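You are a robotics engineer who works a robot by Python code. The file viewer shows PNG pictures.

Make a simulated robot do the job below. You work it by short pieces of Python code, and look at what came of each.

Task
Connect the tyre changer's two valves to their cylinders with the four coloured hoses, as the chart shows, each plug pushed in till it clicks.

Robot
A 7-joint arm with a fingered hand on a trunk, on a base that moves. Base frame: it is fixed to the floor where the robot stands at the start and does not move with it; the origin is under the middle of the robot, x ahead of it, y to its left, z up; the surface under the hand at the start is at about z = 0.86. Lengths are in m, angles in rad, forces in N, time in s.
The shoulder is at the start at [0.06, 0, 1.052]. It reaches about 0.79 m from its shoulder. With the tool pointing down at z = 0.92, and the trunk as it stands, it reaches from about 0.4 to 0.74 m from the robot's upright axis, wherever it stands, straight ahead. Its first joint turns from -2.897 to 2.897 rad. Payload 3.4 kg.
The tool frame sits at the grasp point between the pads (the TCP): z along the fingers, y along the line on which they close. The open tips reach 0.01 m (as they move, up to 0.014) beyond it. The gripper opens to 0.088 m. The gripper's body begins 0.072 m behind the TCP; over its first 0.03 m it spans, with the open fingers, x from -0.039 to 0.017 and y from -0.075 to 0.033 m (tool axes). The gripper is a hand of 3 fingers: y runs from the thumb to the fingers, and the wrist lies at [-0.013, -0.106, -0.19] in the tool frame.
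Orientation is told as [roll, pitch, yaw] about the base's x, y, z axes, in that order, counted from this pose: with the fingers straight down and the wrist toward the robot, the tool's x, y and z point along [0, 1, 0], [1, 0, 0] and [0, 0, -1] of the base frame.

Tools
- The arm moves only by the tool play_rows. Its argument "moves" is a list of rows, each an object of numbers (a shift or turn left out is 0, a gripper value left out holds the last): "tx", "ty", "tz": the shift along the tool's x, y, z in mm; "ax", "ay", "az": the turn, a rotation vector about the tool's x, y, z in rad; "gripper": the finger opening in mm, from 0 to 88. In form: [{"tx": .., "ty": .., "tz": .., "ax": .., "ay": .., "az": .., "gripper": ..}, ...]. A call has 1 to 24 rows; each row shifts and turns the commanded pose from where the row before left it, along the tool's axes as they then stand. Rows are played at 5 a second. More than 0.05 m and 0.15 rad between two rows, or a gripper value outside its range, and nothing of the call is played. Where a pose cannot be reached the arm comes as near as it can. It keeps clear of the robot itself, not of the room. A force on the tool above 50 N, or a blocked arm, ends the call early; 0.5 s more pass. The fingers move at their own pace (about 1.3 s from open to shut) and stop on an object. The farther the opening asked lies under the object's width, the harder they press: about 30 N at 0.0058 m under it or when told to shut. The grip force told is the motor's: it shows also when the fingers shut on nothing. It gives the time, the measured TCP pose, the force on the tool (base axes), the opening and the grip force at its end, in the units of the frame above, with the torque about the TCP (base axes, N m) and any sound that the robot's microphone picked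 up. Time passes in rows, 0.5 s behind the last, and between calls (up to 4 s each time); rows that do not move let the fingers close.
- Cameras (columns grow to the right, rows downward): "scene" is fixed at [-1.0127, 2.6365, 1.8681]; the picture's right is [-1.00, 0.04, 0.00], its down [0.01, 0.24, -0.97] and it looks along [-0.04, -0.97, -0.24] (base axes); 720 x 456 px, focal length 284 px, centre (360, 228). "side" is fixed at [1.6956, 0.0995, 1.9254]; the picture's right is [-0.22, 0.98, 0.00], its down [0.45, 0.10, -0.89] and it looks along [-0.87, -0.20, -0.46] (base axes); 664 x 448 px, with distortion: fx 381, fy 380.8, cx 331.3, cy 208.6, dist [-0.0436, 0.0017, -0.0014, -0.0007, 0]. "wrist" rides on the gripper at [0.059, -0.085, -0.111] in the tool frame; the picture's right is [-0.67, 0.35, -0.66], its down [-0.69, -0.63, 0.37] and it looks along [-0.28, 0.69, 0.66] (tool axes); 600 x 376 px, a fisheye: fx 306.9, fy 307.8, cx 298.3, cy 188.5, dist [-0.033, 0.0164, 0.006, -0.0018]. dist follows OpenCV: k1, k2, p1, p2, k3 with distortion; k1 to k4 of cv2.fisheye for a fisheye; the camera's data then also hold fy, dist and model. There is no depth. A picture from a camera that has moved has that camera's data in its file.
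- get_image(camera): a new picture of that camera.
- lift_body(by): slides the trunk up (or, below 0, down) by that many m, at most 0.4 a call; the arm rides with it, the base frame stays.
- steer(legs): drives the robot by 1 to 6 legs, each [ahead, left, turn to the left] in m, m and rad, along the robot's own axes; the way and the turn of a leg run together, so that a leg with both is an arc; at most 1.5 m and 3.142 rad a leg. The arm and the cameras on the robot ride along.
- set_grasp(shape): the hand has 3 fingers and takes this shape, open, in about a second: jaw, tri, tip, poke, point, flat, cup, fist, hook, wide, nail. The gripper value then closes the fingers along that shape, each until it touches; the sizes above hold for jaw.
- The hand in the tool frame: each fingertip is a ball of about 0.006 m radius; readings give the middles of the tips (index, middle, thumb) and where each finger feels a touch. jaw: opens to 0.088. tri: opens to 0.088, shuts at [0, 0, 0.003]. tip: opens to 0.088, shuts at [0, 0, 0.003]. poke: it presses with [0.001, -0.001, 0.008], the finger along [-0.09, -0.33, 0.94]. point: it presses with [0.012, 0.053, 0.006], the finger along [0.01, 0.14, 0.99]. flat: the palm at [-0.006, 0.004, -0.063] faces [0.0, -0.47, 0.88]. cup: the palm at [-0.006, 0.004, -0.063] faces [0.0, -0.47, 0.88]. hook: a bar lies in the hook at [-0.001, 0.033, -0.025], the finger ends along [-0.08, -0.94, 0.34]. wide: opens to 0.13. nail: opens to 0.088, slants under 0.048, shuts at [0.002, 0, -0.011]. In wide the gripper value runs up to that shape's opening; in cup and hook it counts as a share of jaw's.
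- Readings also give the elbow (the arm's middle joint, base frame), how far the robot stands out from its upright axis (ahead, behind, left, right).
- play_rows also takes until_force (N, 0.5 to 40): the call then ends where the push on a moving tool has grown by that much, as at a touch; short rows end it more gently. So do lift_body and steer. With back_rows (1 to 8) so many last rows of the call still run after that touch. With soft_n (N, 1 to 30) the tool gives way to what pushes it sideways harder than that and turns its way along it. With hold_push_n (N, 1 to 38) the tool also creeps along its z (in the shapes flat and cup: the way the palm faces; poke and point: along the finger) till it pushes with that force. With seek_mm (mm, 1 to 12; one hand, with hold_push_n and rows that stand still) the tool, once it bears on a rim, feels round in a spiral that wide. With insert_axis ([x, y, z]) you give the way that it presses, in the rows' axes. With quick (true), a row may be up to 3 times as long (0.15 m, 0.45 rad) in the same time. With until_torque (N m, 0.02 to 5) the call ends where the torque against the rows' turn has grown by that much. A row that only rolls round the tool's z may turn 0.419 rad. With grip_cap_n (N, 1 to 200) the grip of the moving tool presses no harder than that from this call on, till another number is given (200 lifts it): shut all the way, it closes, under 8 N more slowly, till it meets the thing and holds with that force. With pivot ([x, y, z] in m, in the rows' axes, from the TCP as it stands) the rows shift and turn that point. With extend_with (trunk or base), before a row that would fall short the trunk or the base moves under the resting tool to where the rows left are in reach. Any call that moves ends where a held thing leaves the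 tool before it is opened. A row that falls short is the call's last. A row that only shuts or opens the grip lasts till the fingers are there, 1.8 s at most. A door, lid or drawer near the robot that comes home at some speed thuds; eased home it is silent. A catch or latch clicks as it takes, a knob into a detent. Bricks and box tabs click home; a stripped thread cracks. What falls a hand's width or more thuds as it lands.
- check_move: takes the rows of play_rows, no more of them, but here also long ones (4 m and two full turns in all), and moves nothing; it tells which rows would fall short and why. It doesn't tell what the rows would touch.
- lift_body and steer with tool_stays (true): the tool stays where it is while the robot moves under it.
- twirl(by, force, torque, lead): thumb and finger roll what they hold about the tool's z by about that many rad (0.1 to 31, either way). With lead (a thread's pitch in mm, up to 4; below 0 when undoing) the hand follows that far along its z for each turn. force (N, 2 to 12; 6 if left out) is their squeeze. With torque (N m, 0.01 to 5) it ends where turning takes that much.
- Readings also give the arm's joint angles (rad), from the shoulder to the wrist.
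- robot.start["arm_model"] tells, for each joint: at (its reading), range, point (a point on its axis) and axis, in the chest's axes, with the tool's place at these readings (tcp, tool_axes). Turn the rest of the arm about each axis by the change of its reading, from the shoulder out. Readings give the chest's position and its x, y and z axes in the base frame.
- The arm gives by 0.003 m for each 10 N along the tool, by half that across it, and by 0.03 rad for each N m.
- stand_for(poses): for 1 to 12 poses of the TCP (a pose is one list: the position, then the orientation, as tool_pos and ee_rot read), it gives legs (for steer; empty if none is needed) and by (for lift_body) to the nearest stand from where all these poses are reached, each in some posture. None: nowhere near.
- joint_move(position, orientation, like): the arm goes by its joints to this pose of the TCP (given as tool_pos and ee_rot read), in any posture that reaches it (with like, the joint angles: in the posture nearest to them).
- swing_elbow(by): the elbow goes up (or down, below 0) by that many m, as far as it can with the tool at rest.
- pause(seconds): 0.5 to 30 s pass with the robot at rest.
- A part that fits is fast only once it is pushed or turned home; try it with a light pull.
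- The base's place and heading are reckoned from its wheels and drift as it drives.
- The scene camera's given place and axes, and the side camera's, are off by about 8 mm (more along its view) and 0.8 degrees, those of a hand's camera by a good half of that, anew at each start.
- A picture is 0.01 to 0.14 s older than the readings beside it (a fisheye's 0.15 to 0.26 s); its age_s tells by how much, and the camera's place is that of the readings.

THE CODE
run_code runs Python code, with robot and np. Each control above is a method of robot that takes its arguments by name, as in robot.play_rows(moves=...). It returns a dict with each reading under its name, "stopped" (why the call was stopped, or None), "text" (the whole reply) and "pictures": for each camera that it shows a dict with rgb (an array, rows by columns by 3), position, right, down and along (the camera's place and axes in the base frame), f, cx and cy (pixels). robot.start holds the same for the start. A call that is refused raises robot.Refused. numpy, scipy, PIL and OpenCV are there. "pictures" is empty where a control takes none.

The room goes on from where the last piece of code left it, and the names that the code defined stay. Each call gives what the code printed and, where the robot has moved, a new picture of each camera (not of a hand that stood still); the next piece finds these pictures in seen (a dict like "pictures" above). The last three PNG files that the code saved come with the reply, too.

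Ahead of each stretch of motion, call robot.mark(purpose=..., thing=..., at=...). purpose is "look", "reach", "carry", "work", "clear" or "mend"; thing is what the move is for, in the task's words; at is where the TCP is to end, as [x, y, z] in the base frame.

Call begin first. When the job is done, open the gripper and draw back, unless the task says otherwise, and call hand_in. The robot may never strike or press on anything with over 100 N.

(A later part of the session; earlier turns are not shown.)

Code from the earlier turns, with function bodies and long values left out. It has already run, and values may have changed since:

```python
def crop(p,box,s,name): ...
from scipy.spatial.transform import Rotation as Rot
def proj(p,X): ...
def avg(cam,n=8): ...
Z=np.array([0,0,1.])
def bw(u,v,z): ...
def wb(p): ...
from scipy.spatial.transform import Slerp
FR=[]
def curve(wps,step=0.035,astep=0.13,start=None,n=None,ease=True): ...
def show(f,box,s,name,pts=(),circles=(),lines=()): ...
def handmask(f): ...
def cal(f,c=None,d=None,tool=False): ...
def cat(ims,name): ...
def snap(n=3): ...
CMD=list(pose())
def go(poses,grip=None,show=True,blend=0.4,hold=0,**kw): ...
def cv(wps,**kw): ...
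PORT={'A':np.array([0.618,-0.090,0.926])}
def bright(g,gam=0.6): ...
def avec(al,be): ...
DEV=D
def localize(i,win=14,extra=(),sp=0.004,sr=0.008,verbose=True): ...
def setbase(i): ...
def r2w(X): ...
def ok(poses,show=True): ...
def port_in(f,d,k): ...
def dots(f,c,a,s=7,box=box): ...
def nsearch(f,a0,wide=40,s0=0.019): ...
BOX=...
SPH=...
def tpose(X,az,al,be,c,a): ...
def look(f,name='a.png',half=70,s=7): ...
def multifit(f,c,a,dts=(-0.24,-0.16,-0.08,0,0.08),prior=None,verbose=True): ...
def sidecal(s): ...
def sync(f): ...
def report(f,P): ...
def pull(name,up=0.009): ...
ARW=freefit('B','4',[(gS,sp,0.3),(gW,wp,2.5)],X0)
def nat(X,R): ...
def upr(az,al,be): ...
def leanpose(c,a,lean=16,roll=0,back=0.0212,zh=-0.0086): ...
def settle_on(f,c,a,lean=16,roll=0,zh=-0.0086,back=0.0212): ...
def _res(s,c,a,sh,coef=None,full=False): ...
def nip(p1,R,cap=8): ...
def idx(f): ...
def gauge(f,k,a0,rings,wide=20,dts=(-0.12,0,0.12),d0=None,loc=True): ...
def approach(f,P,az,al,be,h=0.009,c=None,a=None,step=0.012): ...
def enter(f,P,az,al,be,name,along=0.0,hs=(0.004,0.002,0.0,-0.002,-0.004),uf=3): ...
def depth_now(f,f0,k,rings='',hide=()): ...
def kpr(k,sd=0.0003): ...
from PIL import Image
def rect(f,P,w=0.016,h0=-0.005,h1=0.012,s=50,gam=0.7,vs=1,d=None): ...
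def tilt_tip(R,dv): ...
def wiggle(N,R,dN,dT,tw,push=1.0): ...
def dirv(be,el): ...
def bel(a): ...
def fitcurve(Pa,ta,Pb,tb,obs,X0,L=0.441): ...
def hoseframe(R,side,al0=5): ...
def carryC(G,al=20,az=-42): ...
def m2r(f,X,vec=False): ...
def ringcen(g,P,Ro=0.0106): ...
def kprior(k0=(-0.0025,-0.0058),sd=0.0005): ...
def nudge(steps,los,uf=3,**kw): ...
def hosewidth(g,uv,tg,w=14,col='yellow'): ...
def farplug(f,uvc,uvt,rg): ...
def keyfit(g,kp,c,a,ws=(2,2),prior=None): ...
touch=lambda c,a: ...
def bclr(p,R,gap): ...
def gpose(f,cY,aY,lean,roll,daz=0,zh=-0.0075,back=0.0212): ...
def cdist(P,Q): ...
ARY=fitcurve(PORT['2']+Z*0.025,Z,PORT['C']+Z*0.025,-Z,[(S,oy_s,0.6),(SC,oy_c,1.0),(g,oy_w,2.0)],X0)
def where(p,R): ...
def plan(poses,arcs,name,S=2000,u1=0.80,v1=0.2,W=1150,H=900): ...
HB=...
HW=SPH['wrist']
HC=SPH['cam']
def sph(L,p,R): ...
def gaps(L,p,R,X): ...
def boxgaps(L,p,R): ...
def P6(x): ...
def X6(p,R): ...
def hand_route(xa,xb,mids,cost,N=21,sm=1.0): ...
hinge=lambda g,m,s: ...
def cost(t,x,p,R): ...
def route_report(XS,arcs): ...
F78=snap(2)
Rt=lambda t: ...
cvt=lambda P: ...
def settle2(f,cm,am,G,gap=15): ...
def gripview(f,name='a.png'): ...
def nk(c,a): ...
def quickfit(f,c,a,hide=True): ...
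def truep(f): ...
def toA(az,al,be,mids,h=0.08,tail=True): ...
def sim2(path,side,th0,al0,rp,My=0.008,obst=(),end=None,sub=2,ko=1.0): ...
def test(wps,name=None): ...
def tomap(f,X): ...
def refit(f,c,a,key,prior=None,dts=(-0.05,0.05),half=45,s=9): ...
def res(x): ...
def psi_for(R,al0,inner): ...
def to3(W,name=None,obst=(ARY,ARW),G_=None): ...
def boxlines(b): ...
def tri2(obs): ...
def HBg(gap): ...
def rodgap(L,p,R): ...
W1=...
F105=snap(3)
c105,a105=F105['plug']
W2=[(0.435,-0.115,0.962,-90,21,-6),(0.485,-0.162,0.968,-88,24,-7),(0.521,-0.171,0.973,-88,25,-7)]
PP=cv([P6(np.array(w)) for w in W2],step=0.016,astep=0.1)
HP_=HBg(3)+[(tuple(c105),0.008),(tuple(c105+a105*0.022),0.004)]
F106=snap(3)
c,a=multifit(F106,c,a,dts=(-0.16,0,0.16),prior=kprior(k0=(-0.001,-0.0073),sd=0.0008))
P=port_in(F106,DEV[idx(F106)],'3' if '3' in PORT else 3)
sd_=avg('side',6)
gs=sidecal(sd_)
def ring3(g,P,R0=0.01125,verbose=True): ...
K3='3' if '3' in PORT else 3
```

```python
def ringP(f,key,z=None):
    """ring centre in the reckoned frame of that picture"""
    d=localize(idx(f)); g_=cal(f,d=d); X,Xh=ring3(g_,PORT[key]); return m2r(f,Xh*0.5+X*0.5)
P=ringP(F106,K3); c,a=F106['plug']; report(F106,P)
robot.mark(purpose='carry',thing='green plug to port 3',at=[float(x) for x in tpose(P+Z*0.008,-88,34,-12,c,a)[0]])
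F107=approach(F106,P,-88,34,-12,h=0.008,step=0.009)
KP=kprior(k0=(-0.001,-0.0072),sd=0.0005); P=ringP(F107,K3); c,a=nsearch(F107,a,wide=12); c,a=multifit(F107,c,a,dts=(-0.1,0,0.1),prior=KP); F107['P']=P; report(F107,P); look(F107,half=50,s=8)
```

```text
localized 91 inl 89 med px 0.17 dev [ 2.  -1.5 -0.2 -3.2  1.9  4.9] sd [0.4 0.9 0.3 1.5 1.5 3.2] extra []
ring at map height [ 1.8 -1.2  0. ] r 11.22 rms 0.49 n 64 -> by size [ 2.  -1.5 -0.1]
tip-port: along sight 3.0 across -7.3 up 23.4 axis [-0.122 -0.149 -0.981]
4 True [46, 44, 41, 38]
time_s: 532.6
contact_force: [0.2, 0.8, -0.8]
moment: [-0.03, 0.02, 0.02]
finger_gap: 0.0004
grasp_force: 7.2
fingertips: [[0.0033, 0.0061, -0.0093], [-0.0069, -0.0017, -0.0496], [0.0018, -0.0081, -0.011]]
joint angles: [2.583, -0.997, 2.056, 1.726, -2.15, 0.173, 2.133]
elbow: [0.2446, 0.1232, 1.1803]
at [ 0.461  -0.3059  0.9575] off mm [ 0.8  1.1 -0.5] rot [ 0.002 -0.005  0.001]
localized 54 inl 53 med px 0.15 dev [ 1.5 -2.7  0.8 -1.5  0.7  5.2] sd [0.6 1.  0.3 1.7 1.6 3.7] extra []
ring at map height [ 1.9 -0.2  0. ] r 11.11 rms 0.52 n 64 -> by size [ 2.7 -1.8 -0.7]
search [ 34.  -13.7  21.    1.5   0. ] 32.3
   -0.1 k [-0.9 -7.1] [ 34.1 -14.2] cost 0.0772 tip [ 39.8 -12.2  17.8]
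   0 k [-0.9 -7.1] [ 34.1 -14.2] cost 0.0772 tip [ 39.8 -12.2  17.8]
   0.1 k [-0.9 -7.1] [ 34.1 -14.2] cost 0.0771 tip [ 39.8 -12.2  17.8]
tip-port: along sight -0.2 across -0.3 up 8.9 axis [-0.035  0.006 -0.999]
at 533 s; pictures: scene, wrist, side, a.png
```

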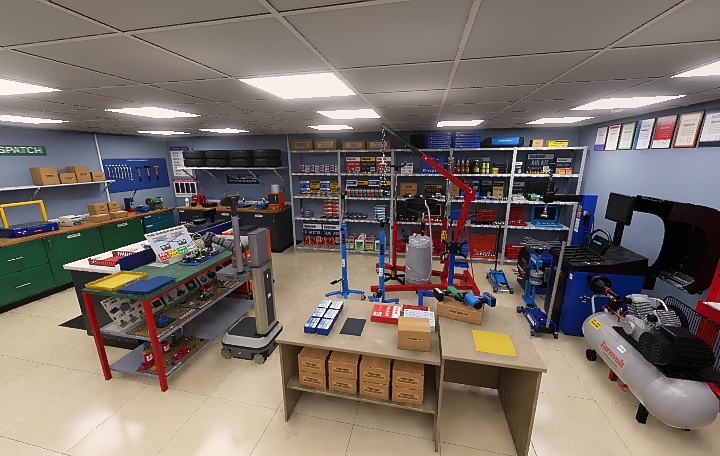

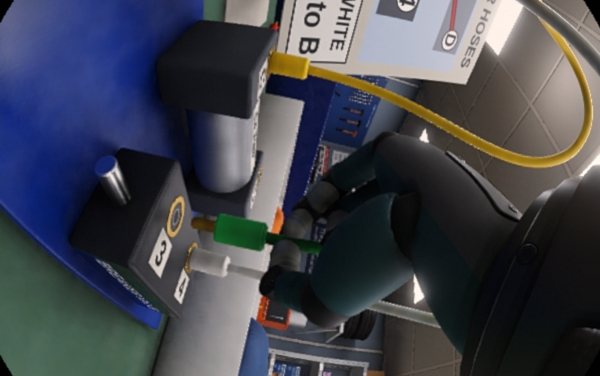

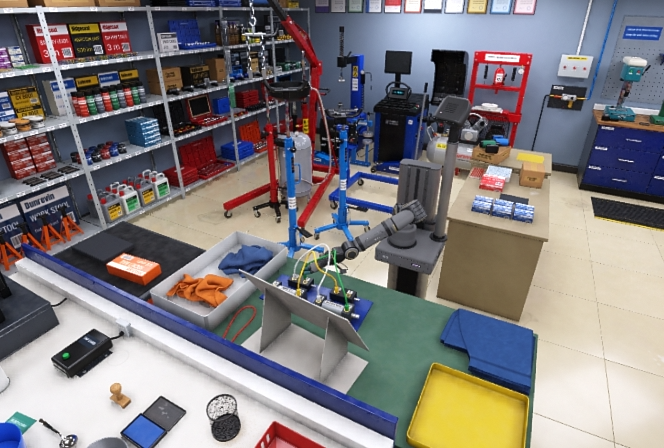

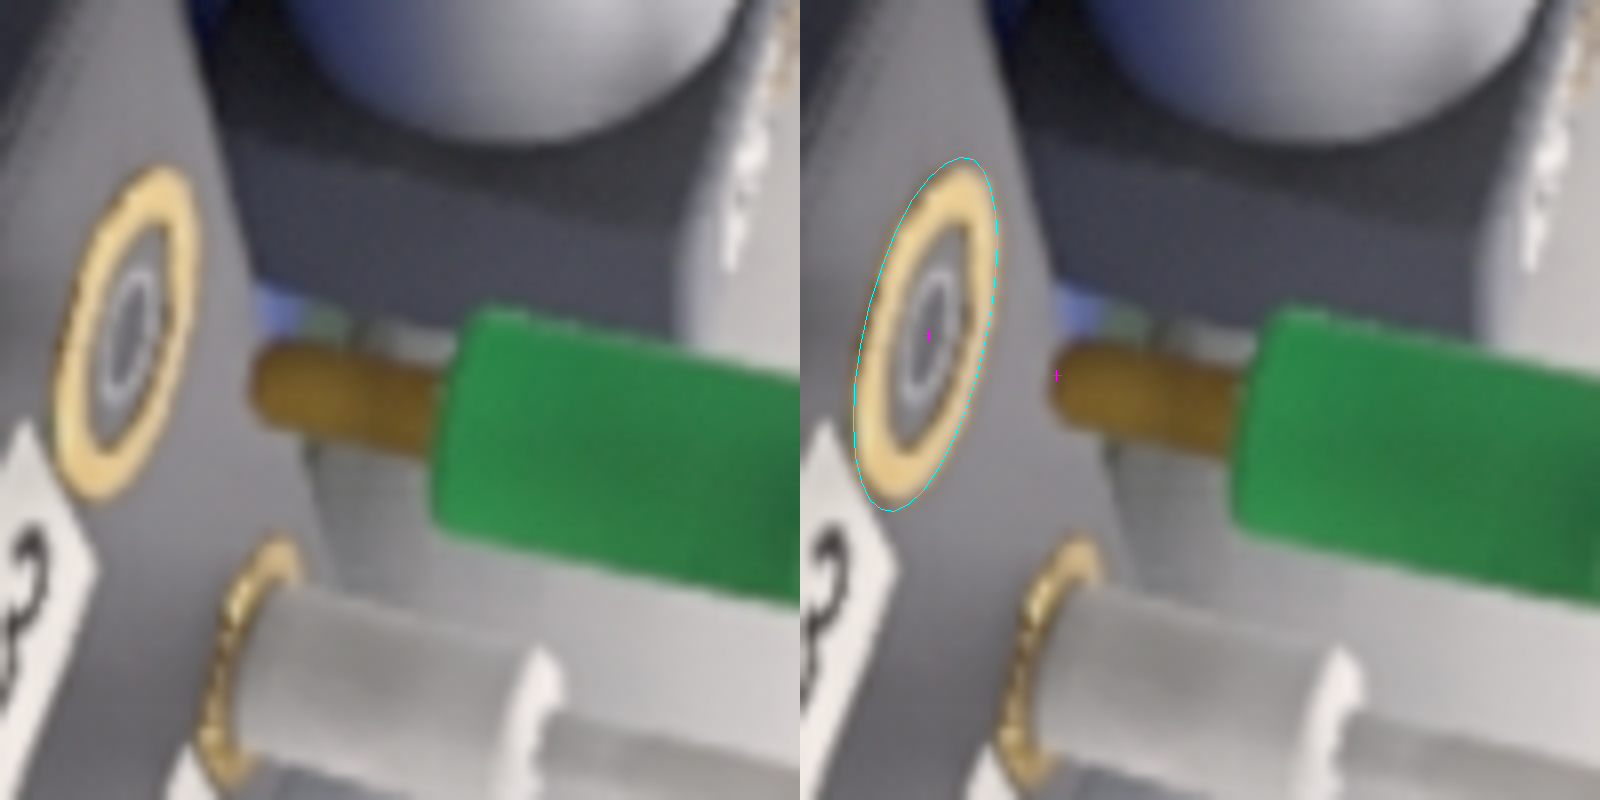

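```python
sync(F107); los=F107['los']; robot.mark(purpose='work',thing='green plug into port 3',at=[float(x) for x in CMD[0]-Z*0.022])
r=nudge([(-0.2,0.2,-2),(-0.4,0.3,-5),(-0.4,0.3,-7.5),(-0.4,0.3,-9.5),(-0.4,0.3,-11.5),(-0.4,0.3,-13)],los)
F108=snap(3); d=localize(idx(F108)); Pm=r2w(P); P3m=F107['tp']+DEV[idx(F107)][:3]+Rot.from_rotvec(DEV[idx(F107)][3:]).as_matrix()@(F107['P']-F107['tp']); P=m2r(F108,P3m)
c,a=multifit(F108,c,a,dts=(0,),prior=KP); F108['P']=P; report(F108,P); Image.fromarray(rect(F108,P,w=0.016,h0=-0.006,h1=0.016,s=36)).save('a.png')
```

```text
time_s: 534.3
contact_force: [-0.6, 0.1, 2.0]
moment: [0.01, 0.01, 0.0]
finger_gap: 0.0004
grasp_force: 7.4
fingertips: [[0.0033, 0.0061, -0.0093], [-0.0069, -0.0017, -0.0496], [0.0018, -0.0081, -0.011]]
joint angles: [2.59, -1.026, 2.07, 1.721, -2.189, 0.185, 2.197]
elbow: [0.2519, 0.1241, 1.1703]
at [ 0.4612 -0.306   0.9456] off mm [ 0.  -0.6  1.1] rot [0.001 0.001 0.   ]
localized 61 inl 60 med px 0.15 dev [ 1.4 -1.5  0.2 -0.8  0.3  1.5] sd [0.6 0.9 0.3 1.7 1.5 3.6] extra []
   0 k [-0.7 -7.2] [ 32.8 -16. ] cost 0.1076 tip [ 39.5 -13.1  16.3]
tip-port: along sight -2.8 across -0.3 up -2.8 axis [-0.064  0.03  -0.998]
at 534 s; pictures: scene, wrist, side, a.png
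```

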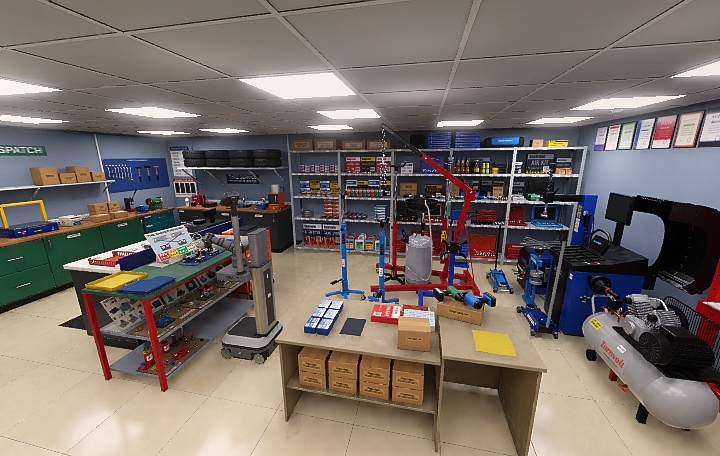

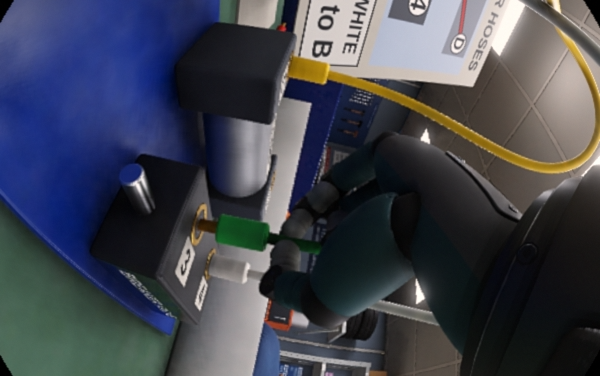

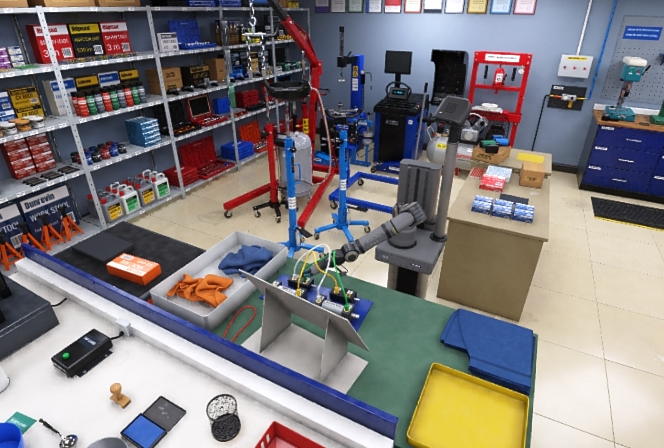

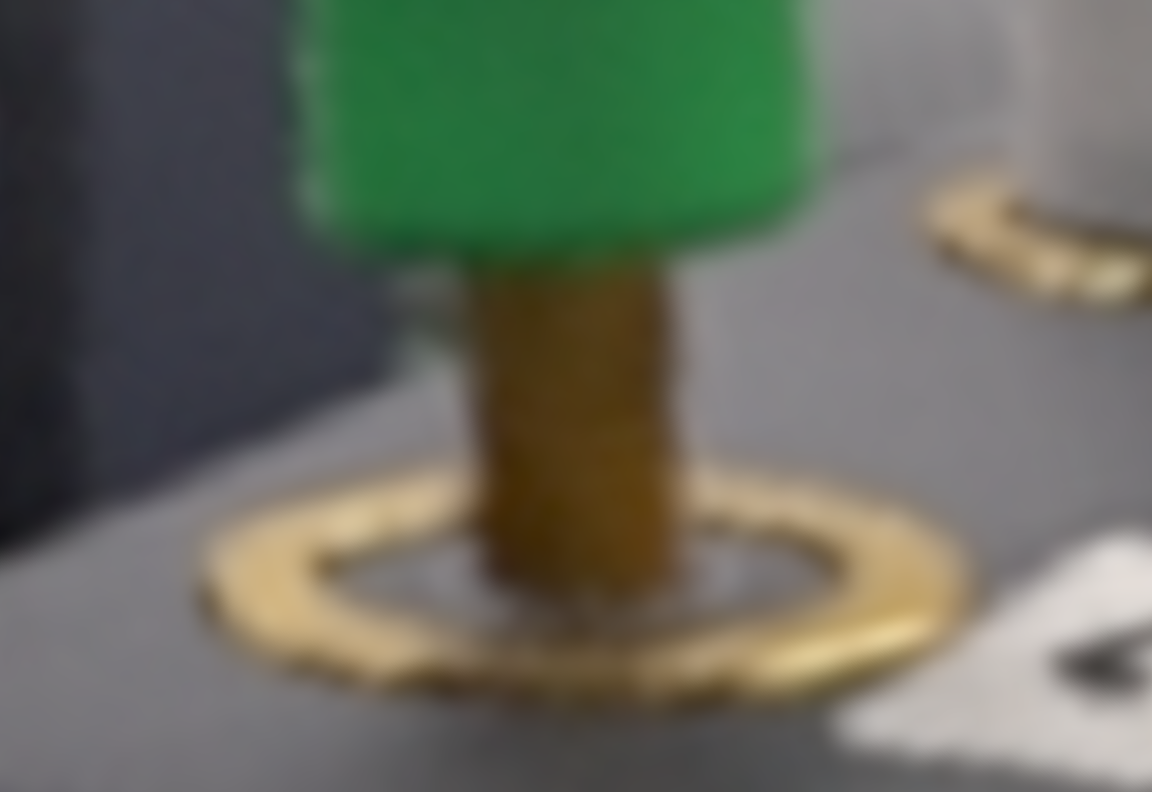

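```python
def push(f,c,a,az,al,be,name,depth=15,share=0.5,uf=14):
    k_=c+a*(0.003-c[0])/a[0]; A=f['tR']@a; dxy=A*[1,1,0]*0.044*share; N0=CMD[0]+CMD[1]@k_
    R1=upr(az,al,be); slr=Slerp([0,1],Rot.from_matrix([CMD[1],R1])); PP=[]
    for t,dz in ((0.25,0.1),(0.55,0.23),(0.8,0.4),(1,0.57),(1,0.73),(1,0.87),(1,1)):
        R_=slr(t).as_matrix(); PP.append((N0+dxy*t-Z*dz*depth*1e-3-R_@k_,R_))
    print('clear',int(boxgaps(HC+HW+SPH['body'],*PP[-1]).min()*1e3),ok(PP))
    robot.mark(purpose='work',thing=name,at=[float(x) for x in PP[-1][0]])
    r=go(PP,grip=0,grip_cap_n=8,until_force=uf); return snap(3)
F109=push(F108,c,a,-88,29,-10,'green plug into port 3',depth=15)
localize(idx(F109)); P=m2r(F109,P3m); Image.fromarray(rect(F109,P,w=0.022,h0=-0.006,h1=0.04,s=18)).save('a.png')
```

```text
clear 18 True
time_s: 536.2
contact_force: [0.2, -0.1, 9.7]
moment: [0.08, -0.03, -0.02]
finger_gap: 0.0006
grasp_force: 7.6
fingertips: [[0.0053, 0.0063, -0.0097], [-0.0069, -0.0017, -0.0496], [0.0018, -0.0082, -0.0106]]
joint angles: [2.571, -1.1, 2.063, 1.724, -2.178, 0.234, 2.166]
elbow: [0.2574, 0.1298, 1.1536]
heard: snap
at [ 0.4599 -0.3073  0.9351] off mm [-0.2 -2.7  4.9] rot [-0.005  0.    -0.001]
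localized 95 inl 93 med px 0.16 dev [ 1.7  0.8  2.4 -1.7 -0.4  2.1] sd [0.5 0.8 0.3 1.5 1.4 3. ] extra []
at 536 s; pictures: scene, wrist, side, a.png
```

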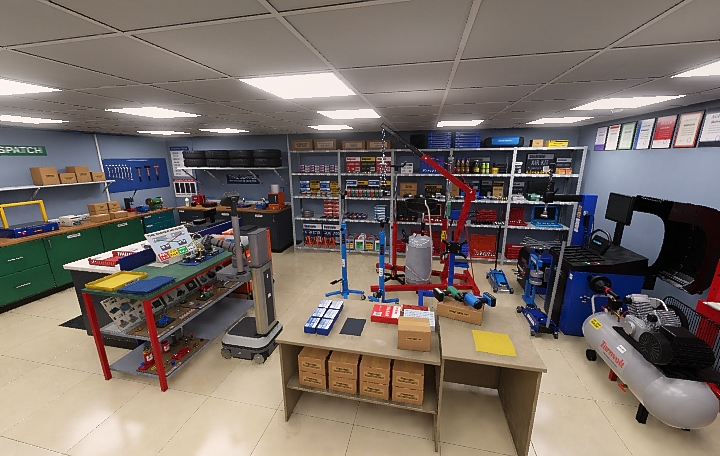

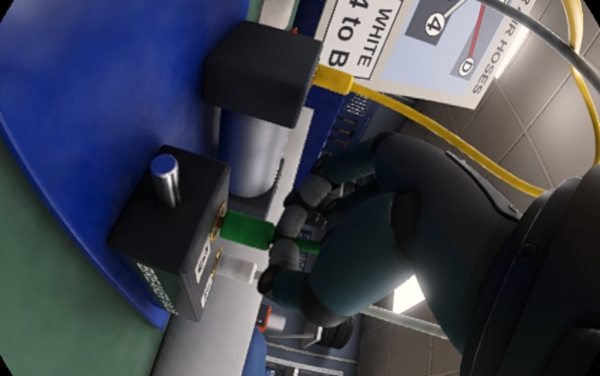

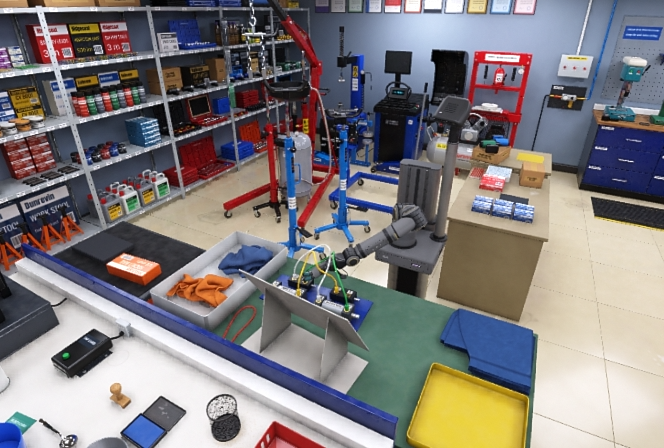

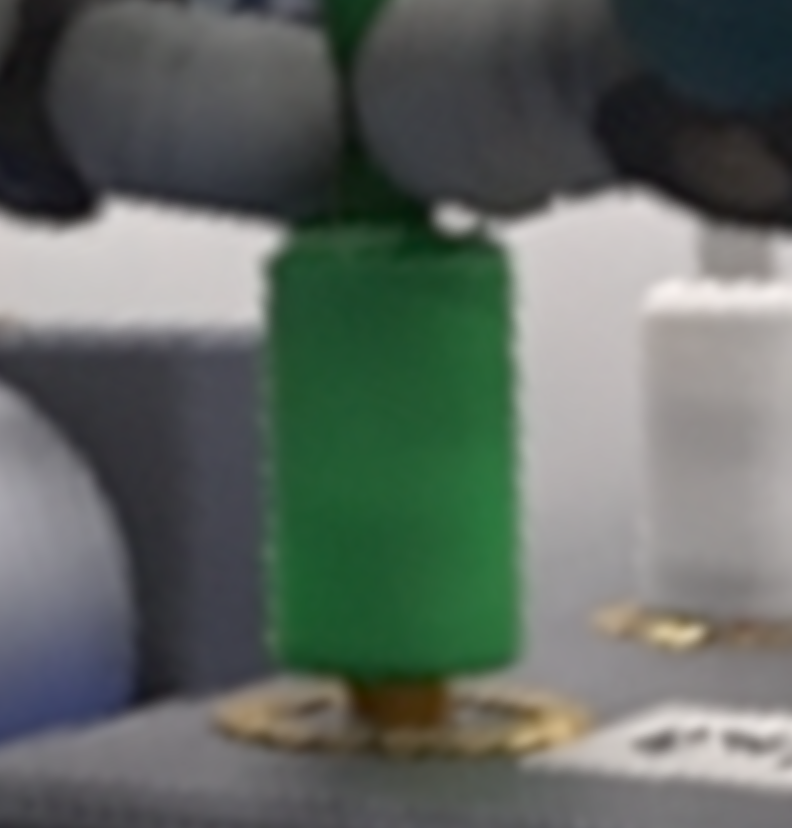

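```python
p,R=CMD
r=go([(p-Z*dz*1e-3,R) for dz in (1.2,2.4,3.6)],until_force=7,hold=1)
F110=snap(3); localize(idx(F110)); P=m2r(F110,P3m); Image.fromarray(rect(F110,P,w=0.022,h0=-0.006,h1=0.04,s=18)).save('a.png')
```

```text
time_s: 537.3
contact_force: [1.0, -2.2, 16.6]
moment: [0.1, -0.06, -0.03]
finger_gap: 0.0009
grasp_force: 7.9
fingertips: [[0.0053, 0.0063, -0.0097], [-0.0069, -0.0017, -0.0496], [0.0018, -0.0082, -0.0106]]
touch: [[0.008, 0.0011, -0.0039], -, -]
joint angles: [2.574, -1.103, 2.068, 1.723, -2.176, 0.239, 2.168]
elbow: [0.2582, 0.1284, 1.1518]
at [ 0.4607 -0.3055  0.9336] off mm [ 0.6 -1.   7. ] rot [-0.007 -0.004 -0.001]
localized 95 inl 92 med px 0.15 dev [ 0.9 -1.6  0.6 -1.1  1.2  0.1] sd [0.5 0.8 0.3 1.5 1.4 3. ] extra []
at 537 s; pictures: scene, wrist, side, a.png
```

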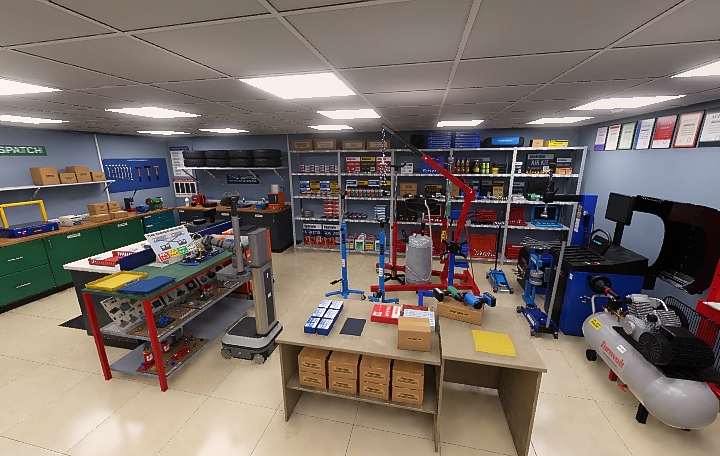

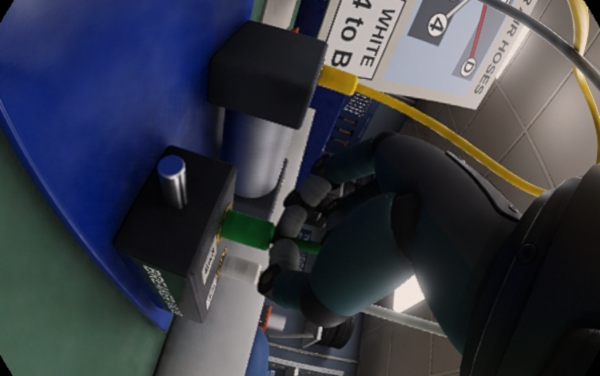

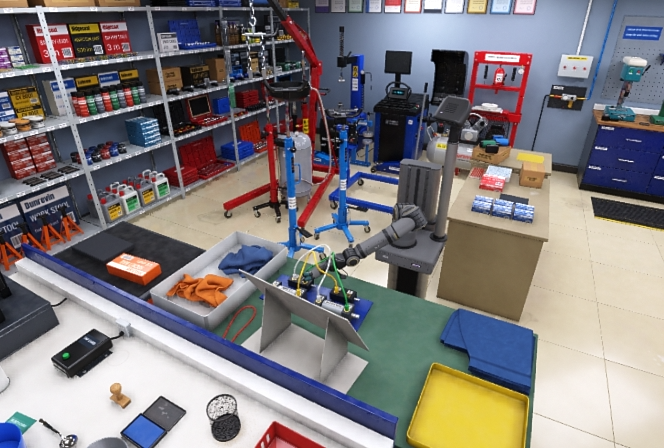

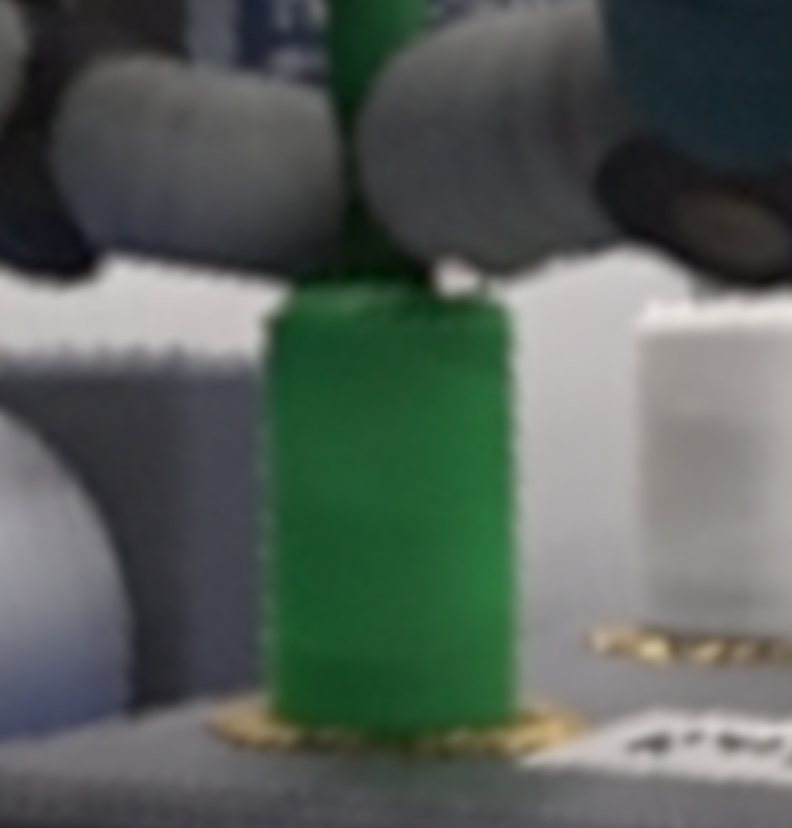

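```python
F111=pull('green plug in port 3',up=0.0125); localize(idx(F111)); P=m2r(F111,P3m); Image.fromarray(rect(F111,P,w=0.022,h0=-0.006,h1=0.04,s=12)).save('a.png')
sd_=avg('side',10); gs=sidecal(sd_); cat([show(bright(gs,0.9),(280,230,370,320),12,None)],'b.png')
sc=avg('scene',8); q=proj(sc,np.array([bw(0.53,-0.05,1.0)]))[0]; bxs=(int(q[0]-35),int(q[1]-25),int(q[0]+35),int(q[1]+25)); crop(sc,bxs,14,'c.png'); print(bxs)
```

```text
time_s: 538.9
contact_force: [0.5, 0.2, -4.6]
mean force: [0.23, 0.4, -2.67]
moment: [-0.03, 0.01, 0.0]
finger_gap: 0.0
grasp_force: 8.2
fingertips: [[0.0035, 0.0056, -0.0084], [-0.0072, -0.0014, -0.0475], [0.0008, -0.0096, -0.0112]]
joint angles: [2.567, -1.087, 2.058, 1.73, -2.178, 0.225, 2.152]
elbow: [0.2579, 0.1295, 1.1536]
at [ 0.4599 -0.3066  0.9387] off mm [-0.2 -2.1 -0.4] rot [-0.004  0.005 -0.002]
localized 95 inl 92 med px 0.14 dev [ 1.7 -0.1 -0.4 -0.3  1.3 -0.2] sd [0.5 0.8 0.3 1.5 1.4 3. ] extra []
(163, 222, 233, 272)
at 539 s; pictures: scene, wrist, side, a.png, b.png, c.png
```

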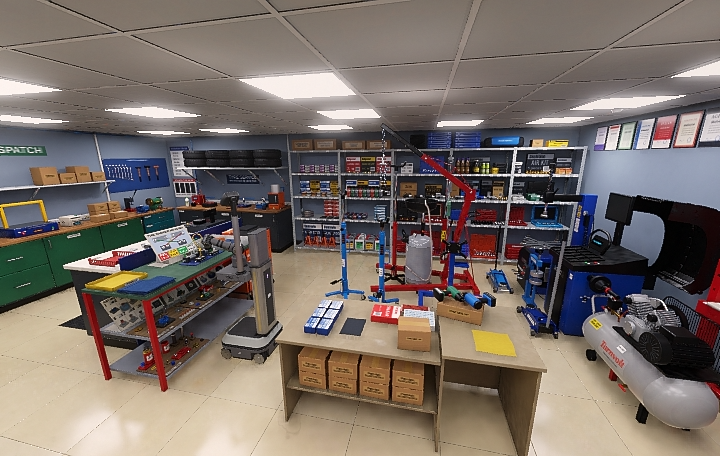

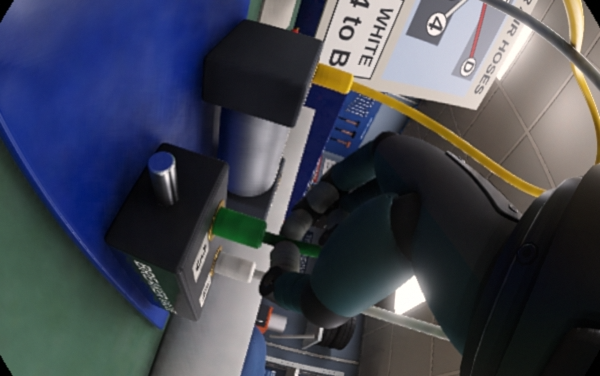

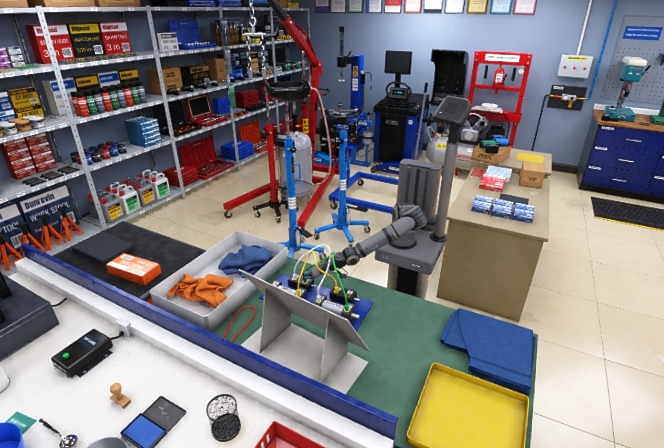

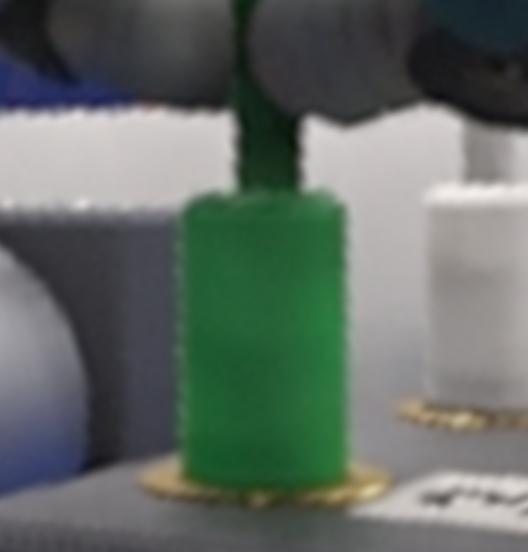

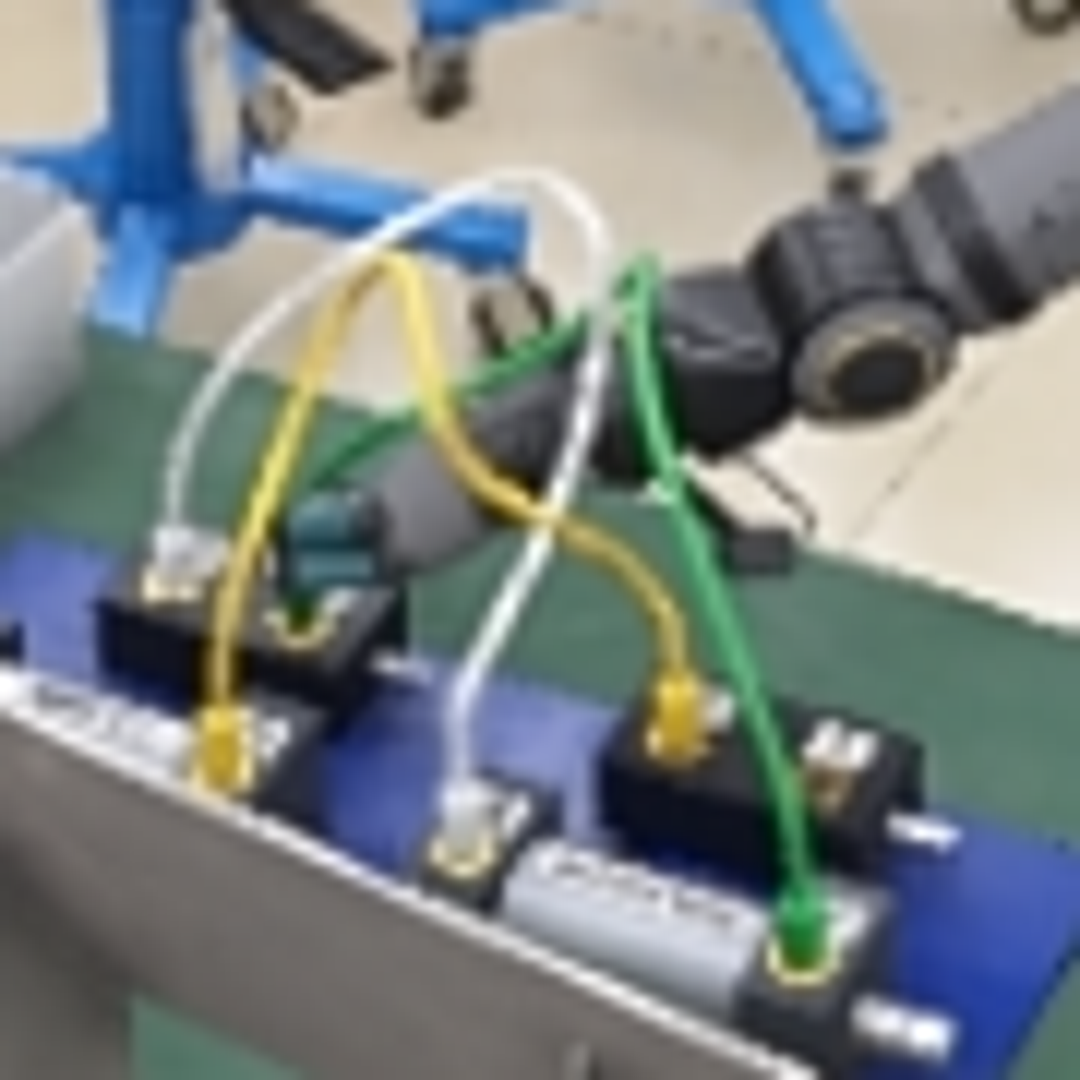

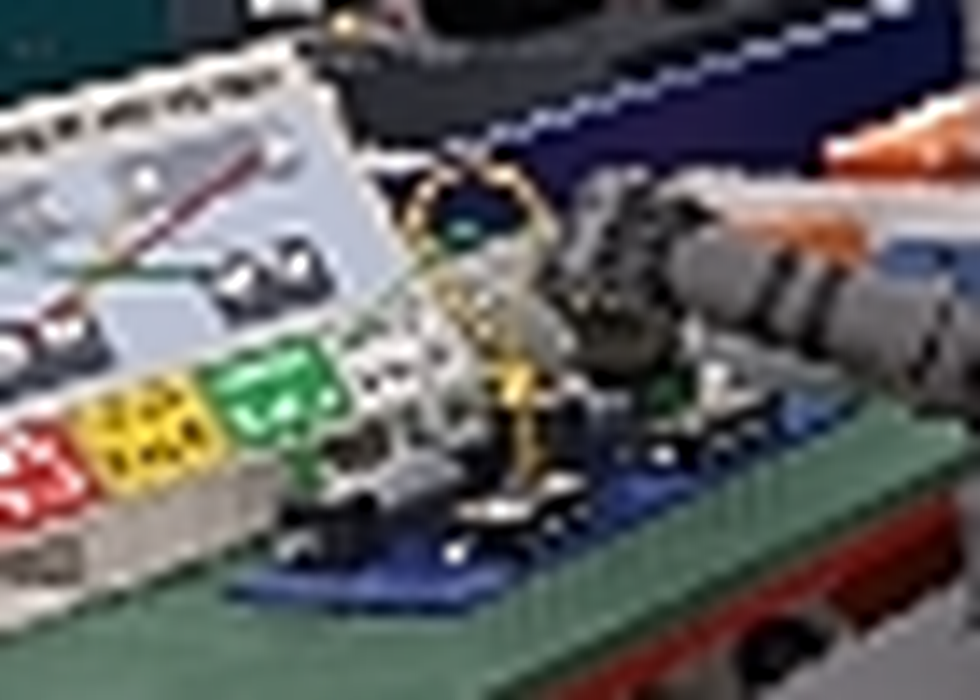

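```python
sync(F111); setbase(idx(F111)); g111=cal(F111,d=DEV[idx(F111)])
scx=dict(sc); 
cv12=lambda P:(np.array(P,float)+.5)/12-.5+np.array([280,230])
gp=cv12([(310,490),(380,435),(470,395),(560,335),(620,285),(645,268),(640,320),(655,430),(700,560),(750,700),(790,820)])
X0=np.array([PORT[K3]+Z*0.025,bw(0.515,-0.15,0.99),bw(0.49,-0.08,1.04),bw(0.48,-0.02,1.06),bw(0.53,0.02,1.06),bw(0.60,0.06,1.01),PORT['A']+Z*0.025])
ARG=fitcurve(PORT[K3]+Z*0.025,Z,PORT['A']+Z*0.025,-Z,[(gs,gp,0.4)],X0)
wp=cv12([(178,470),(220,380),(300,290),(400,225),(480,185),(540,178),(590,230),(600,320),(580,430),(540,540),(490,640),(460,720)])
ARW3=fitcurve(ARW[0],(ARW[1]-ARW[0])/np.linalg.norm(ARW[1]-ARW[0]),ARW[-1],(ARW[-1]-ARW[-2])/np.linalg.norm(ARW[-1]-ARW[-2]),[(gs,wp,0.4),(g111,np.array([(475,0),(510,20),(545,47),(575,80),(598,115),(365,313),(400,322),(440,334.)]),1.5)],ARW[::20])
print(cdist(ARG[::10],ARW3),int(gaps(HB+HW,*CMD,ARG[20:]).min()*1e3))
plan([tuple(CMD)],[(ARY,(220,170,0)),(ARW3,(160,160,160)),(ARG,(0,170,60))],'a.png')
```

```text
cost 17.9 len 0.443
[[ 0.522 -0.172  0.93 ]
 [ 0.516 -0.163  0.965]
 [ 0.505 -0.139  0.99 ]
 [ 0.494 -0.11   1.01 ]
 [ 0.487 -0.085  1.037]
 [ 0.495 -0.063  1.064]
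 [ 0.519 -0.042  1.082]
 [ 0.55  -0.023  1.082]
 [ 0.576 -0.002  1.067]
 [ 0.594  0.021  1.045]
 [ 0.608  0.042  1.018]
 [ 0.616  0.061  0.987]
 [ 0.619  0.071  0.952]]
cost 25.9 len 0.441
[[ 0.624 -0.051  0.952]
 [ 0.611 -0.051  0.985]
 [ 0.583 -0.052  1.009]
 [ 0.551 -0.053  1.028]
 [ 0.52  -0.057  1.048]
 [ 0.491 -0.07   1.066]
 [ 0.47  -0.097  1.075]
 [ 0.468 -0.132  1.068]
 [ 0.482 -0.161  1.051]
 [ 0.5   -0.183  1.028]
 [ 0.511 -0.204  0.999]
 [ 0.519 -0.219  0.967]
 [ 0.523 -0.224  0.93 ]]
(4, [-3, 3, -1]) 1
at 539 s; pictures: a.png
```

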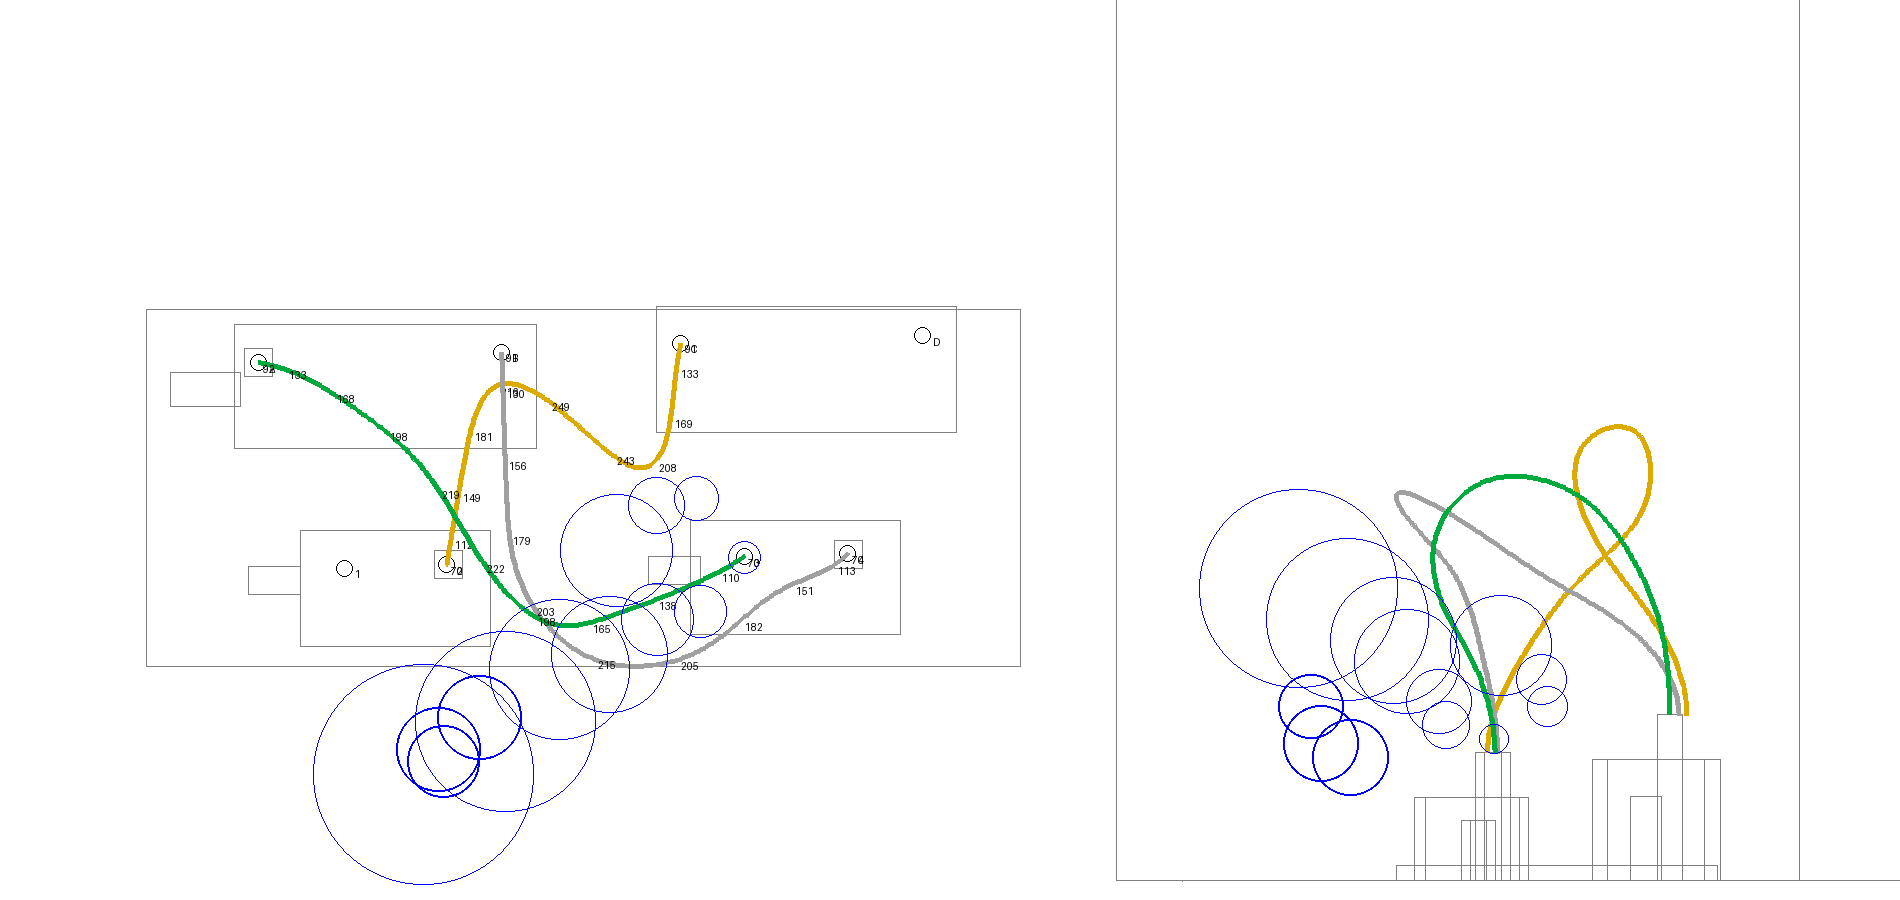

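```python
BOX['plug3']=((0.515,0.529),(-0.179,-0.165),(0.86,0.931))
x0=X6(*CMD); print(np.round(x0,3))
xa=x0+[-0.002,0.022,-0.003,0,-5,2]
HG=HBg(16)
def cost(t,x,p,R):
    return np.r_[hinge(gaps(HG+HW+HC,p,R,ARY),0.015,0.004),hinge(gaps(HG+HW+HC,p,R,ARG),0.012,0.005),hinge(gaps(HG+HW+HC,p,R,ARW3),0.015,0.005),hinge(boxgaps(HG+HC+HW,p,R),0.016,0.002),(x[5]+5)/4]
XS=hand_route(xa,np.array([0.385,-0.14,0.955,-88,22,-3]),[(0.49,-0.14,0.935,-88,18,-5),(0.455,-0.135,0.935,-88,17,-4),(0.42,-0.135,0.94,-88,18,-3)],cost,N=11)
route_report(XS,[('G',ARG),('W',ARW3),('Y',ARY)])
```

```text
[  0.521  -0.172   0.938 -88.245  28.7    -9.8  ]
[ 0.519 -0.15   0.935] [-88.  24.  -8.] G b16 c116 w38 W b29 c135 w50 Y b25 c58 w45 box 14 camb [ 0.42  -0.     0.924] [418]
[ 0.506 -0.148  0.936] [-88.  23.  -6.] G b14 c122 w46 W b34 c142 w58 Y b27 c73 w58 box 16 camb [0.405 0.001 0.926] [405]
[ 0.493 -0.147  0.937] [-88.  23.  -5.] G b11 c128 w56 W b39 c150 w66 Y b31 c87 w71 box 21 camb [0.39  0.002 0.928] [391]
[ 0.479 -0.145  0.939] [-88.  23.  -5.] G b12 c136 w66 W b45 c157 w75 Y b37 c101 w84 box 30 camb [0.376 0.003 0.93 ] [378]
[ 0.466 -0.144  0.941] [-88.  22.  -5.] G b15 c144 w77 W b50 c164 w84 Y b46 c114 w97 box 33 camb [0.362 0.004 0.931] [364]
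[ 0.453 -0.143  0.943] [-88.  22.  -5.] G b21 c152 w88 W b54 c172 w94 Y b56 c128 w110 box 39 camb [0.349 0.005 0.933] [351]
[ 0.439 -0.142  0.945] [-88.  22.  -5.] G b28 c161 w100 W b59 c179 w104 Y b67 c141 w124 box 46 camb [0.336 0.005 0.934] [337]
[ 0.426 -0.142  0.948] [-88.  22.  -5.] G b36 c171 w111 W b64 c187 w114 Y b78 c155 w137 box 49 camb [0.322 0.006 0.937] [324]
[ 0.412 -0.141  0.95 ] [-88.  22.  -5.] G b46 c180 w123 W b69 c195 w124 Y b89 c169 w151 box 55 camb [0.308 0.006 0.94 ] [310]
[ 0.399 -0.141  0.952] [-88.  22.  -4.] G b57 c190 w135 W b75 c203 w134 Y b100 c183 w165 box 64 camb [0.293 0.006 0.943] [297]
[ 0.385 -0.14   0.955] [-88.  22.  -3.] G b68 c201 w147 W b83 c211 w145 Y b111 c198 w179 box 74 camb [0.279 0.006 0.948] [283]
at 539 s; pictures: none, as the robot has not moved
```

```python
p,R=CMD; p1=p-Z*0.002
PP=[(p1,R),(p1,R)]+curve([P6(XS[0]+[0,0.003,0,0,0,0]),P6(XS[2]+[0,0.003,0,0,0,0]),P6(XS[5]),P6(XS[9])],start=(p1,R),step=0.02); print(len(PP),ok(PP))
robot.mark(purpose='clear',thing='green hose at port 3',at=[float(x) for x in PP[-1][0]])
r=go(PP,grip=[0]+[18]*(len(PP)-1),until_force=4)
F112=snap(2); localize(idx(F112)); sd_=avg('side',10); gs=sidecal(sd_); cat([show(bright(gs,0.9),(280,230,370,320),9,None),show(bright(gs,0.9),(280,230,370,320),9,None,lines=[ARG,ARW3,ARY])],'b.png')
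```

```text
11 True
time_s: 546.5
contact_force: [0.2, -0.5, -1.1]
moment: [-0.01, -0.04, 0.04]
finger_gap: 0.0192
grasp_force: 0.1
fingertips: [[0.003, 0.0152, -0.011], [-0.0069, -0.0039, -0.0406], [0.0025, -0.0165, -0.0117]]
joint angles: [2.251, -0.764, 1.967, 2.314, -2.45, 0.515, 2.152]
elbow: [0.196, 0.1718, 1.2295]
at [ 0.3504 -0.2438  0.9532] off mm [0.7 0.8 0. ] rot [ 0.006 -0.001  0.003]
localized 136 inl 133 med px 0.1 dev [ 0.2  0.5  0.3 -1.8  1.7  1. ] sd [0.6 1.1 0.5 1.4 1.4 2.7] extra []
at 546 s; pictures: scene, wrist, side, b.png
```

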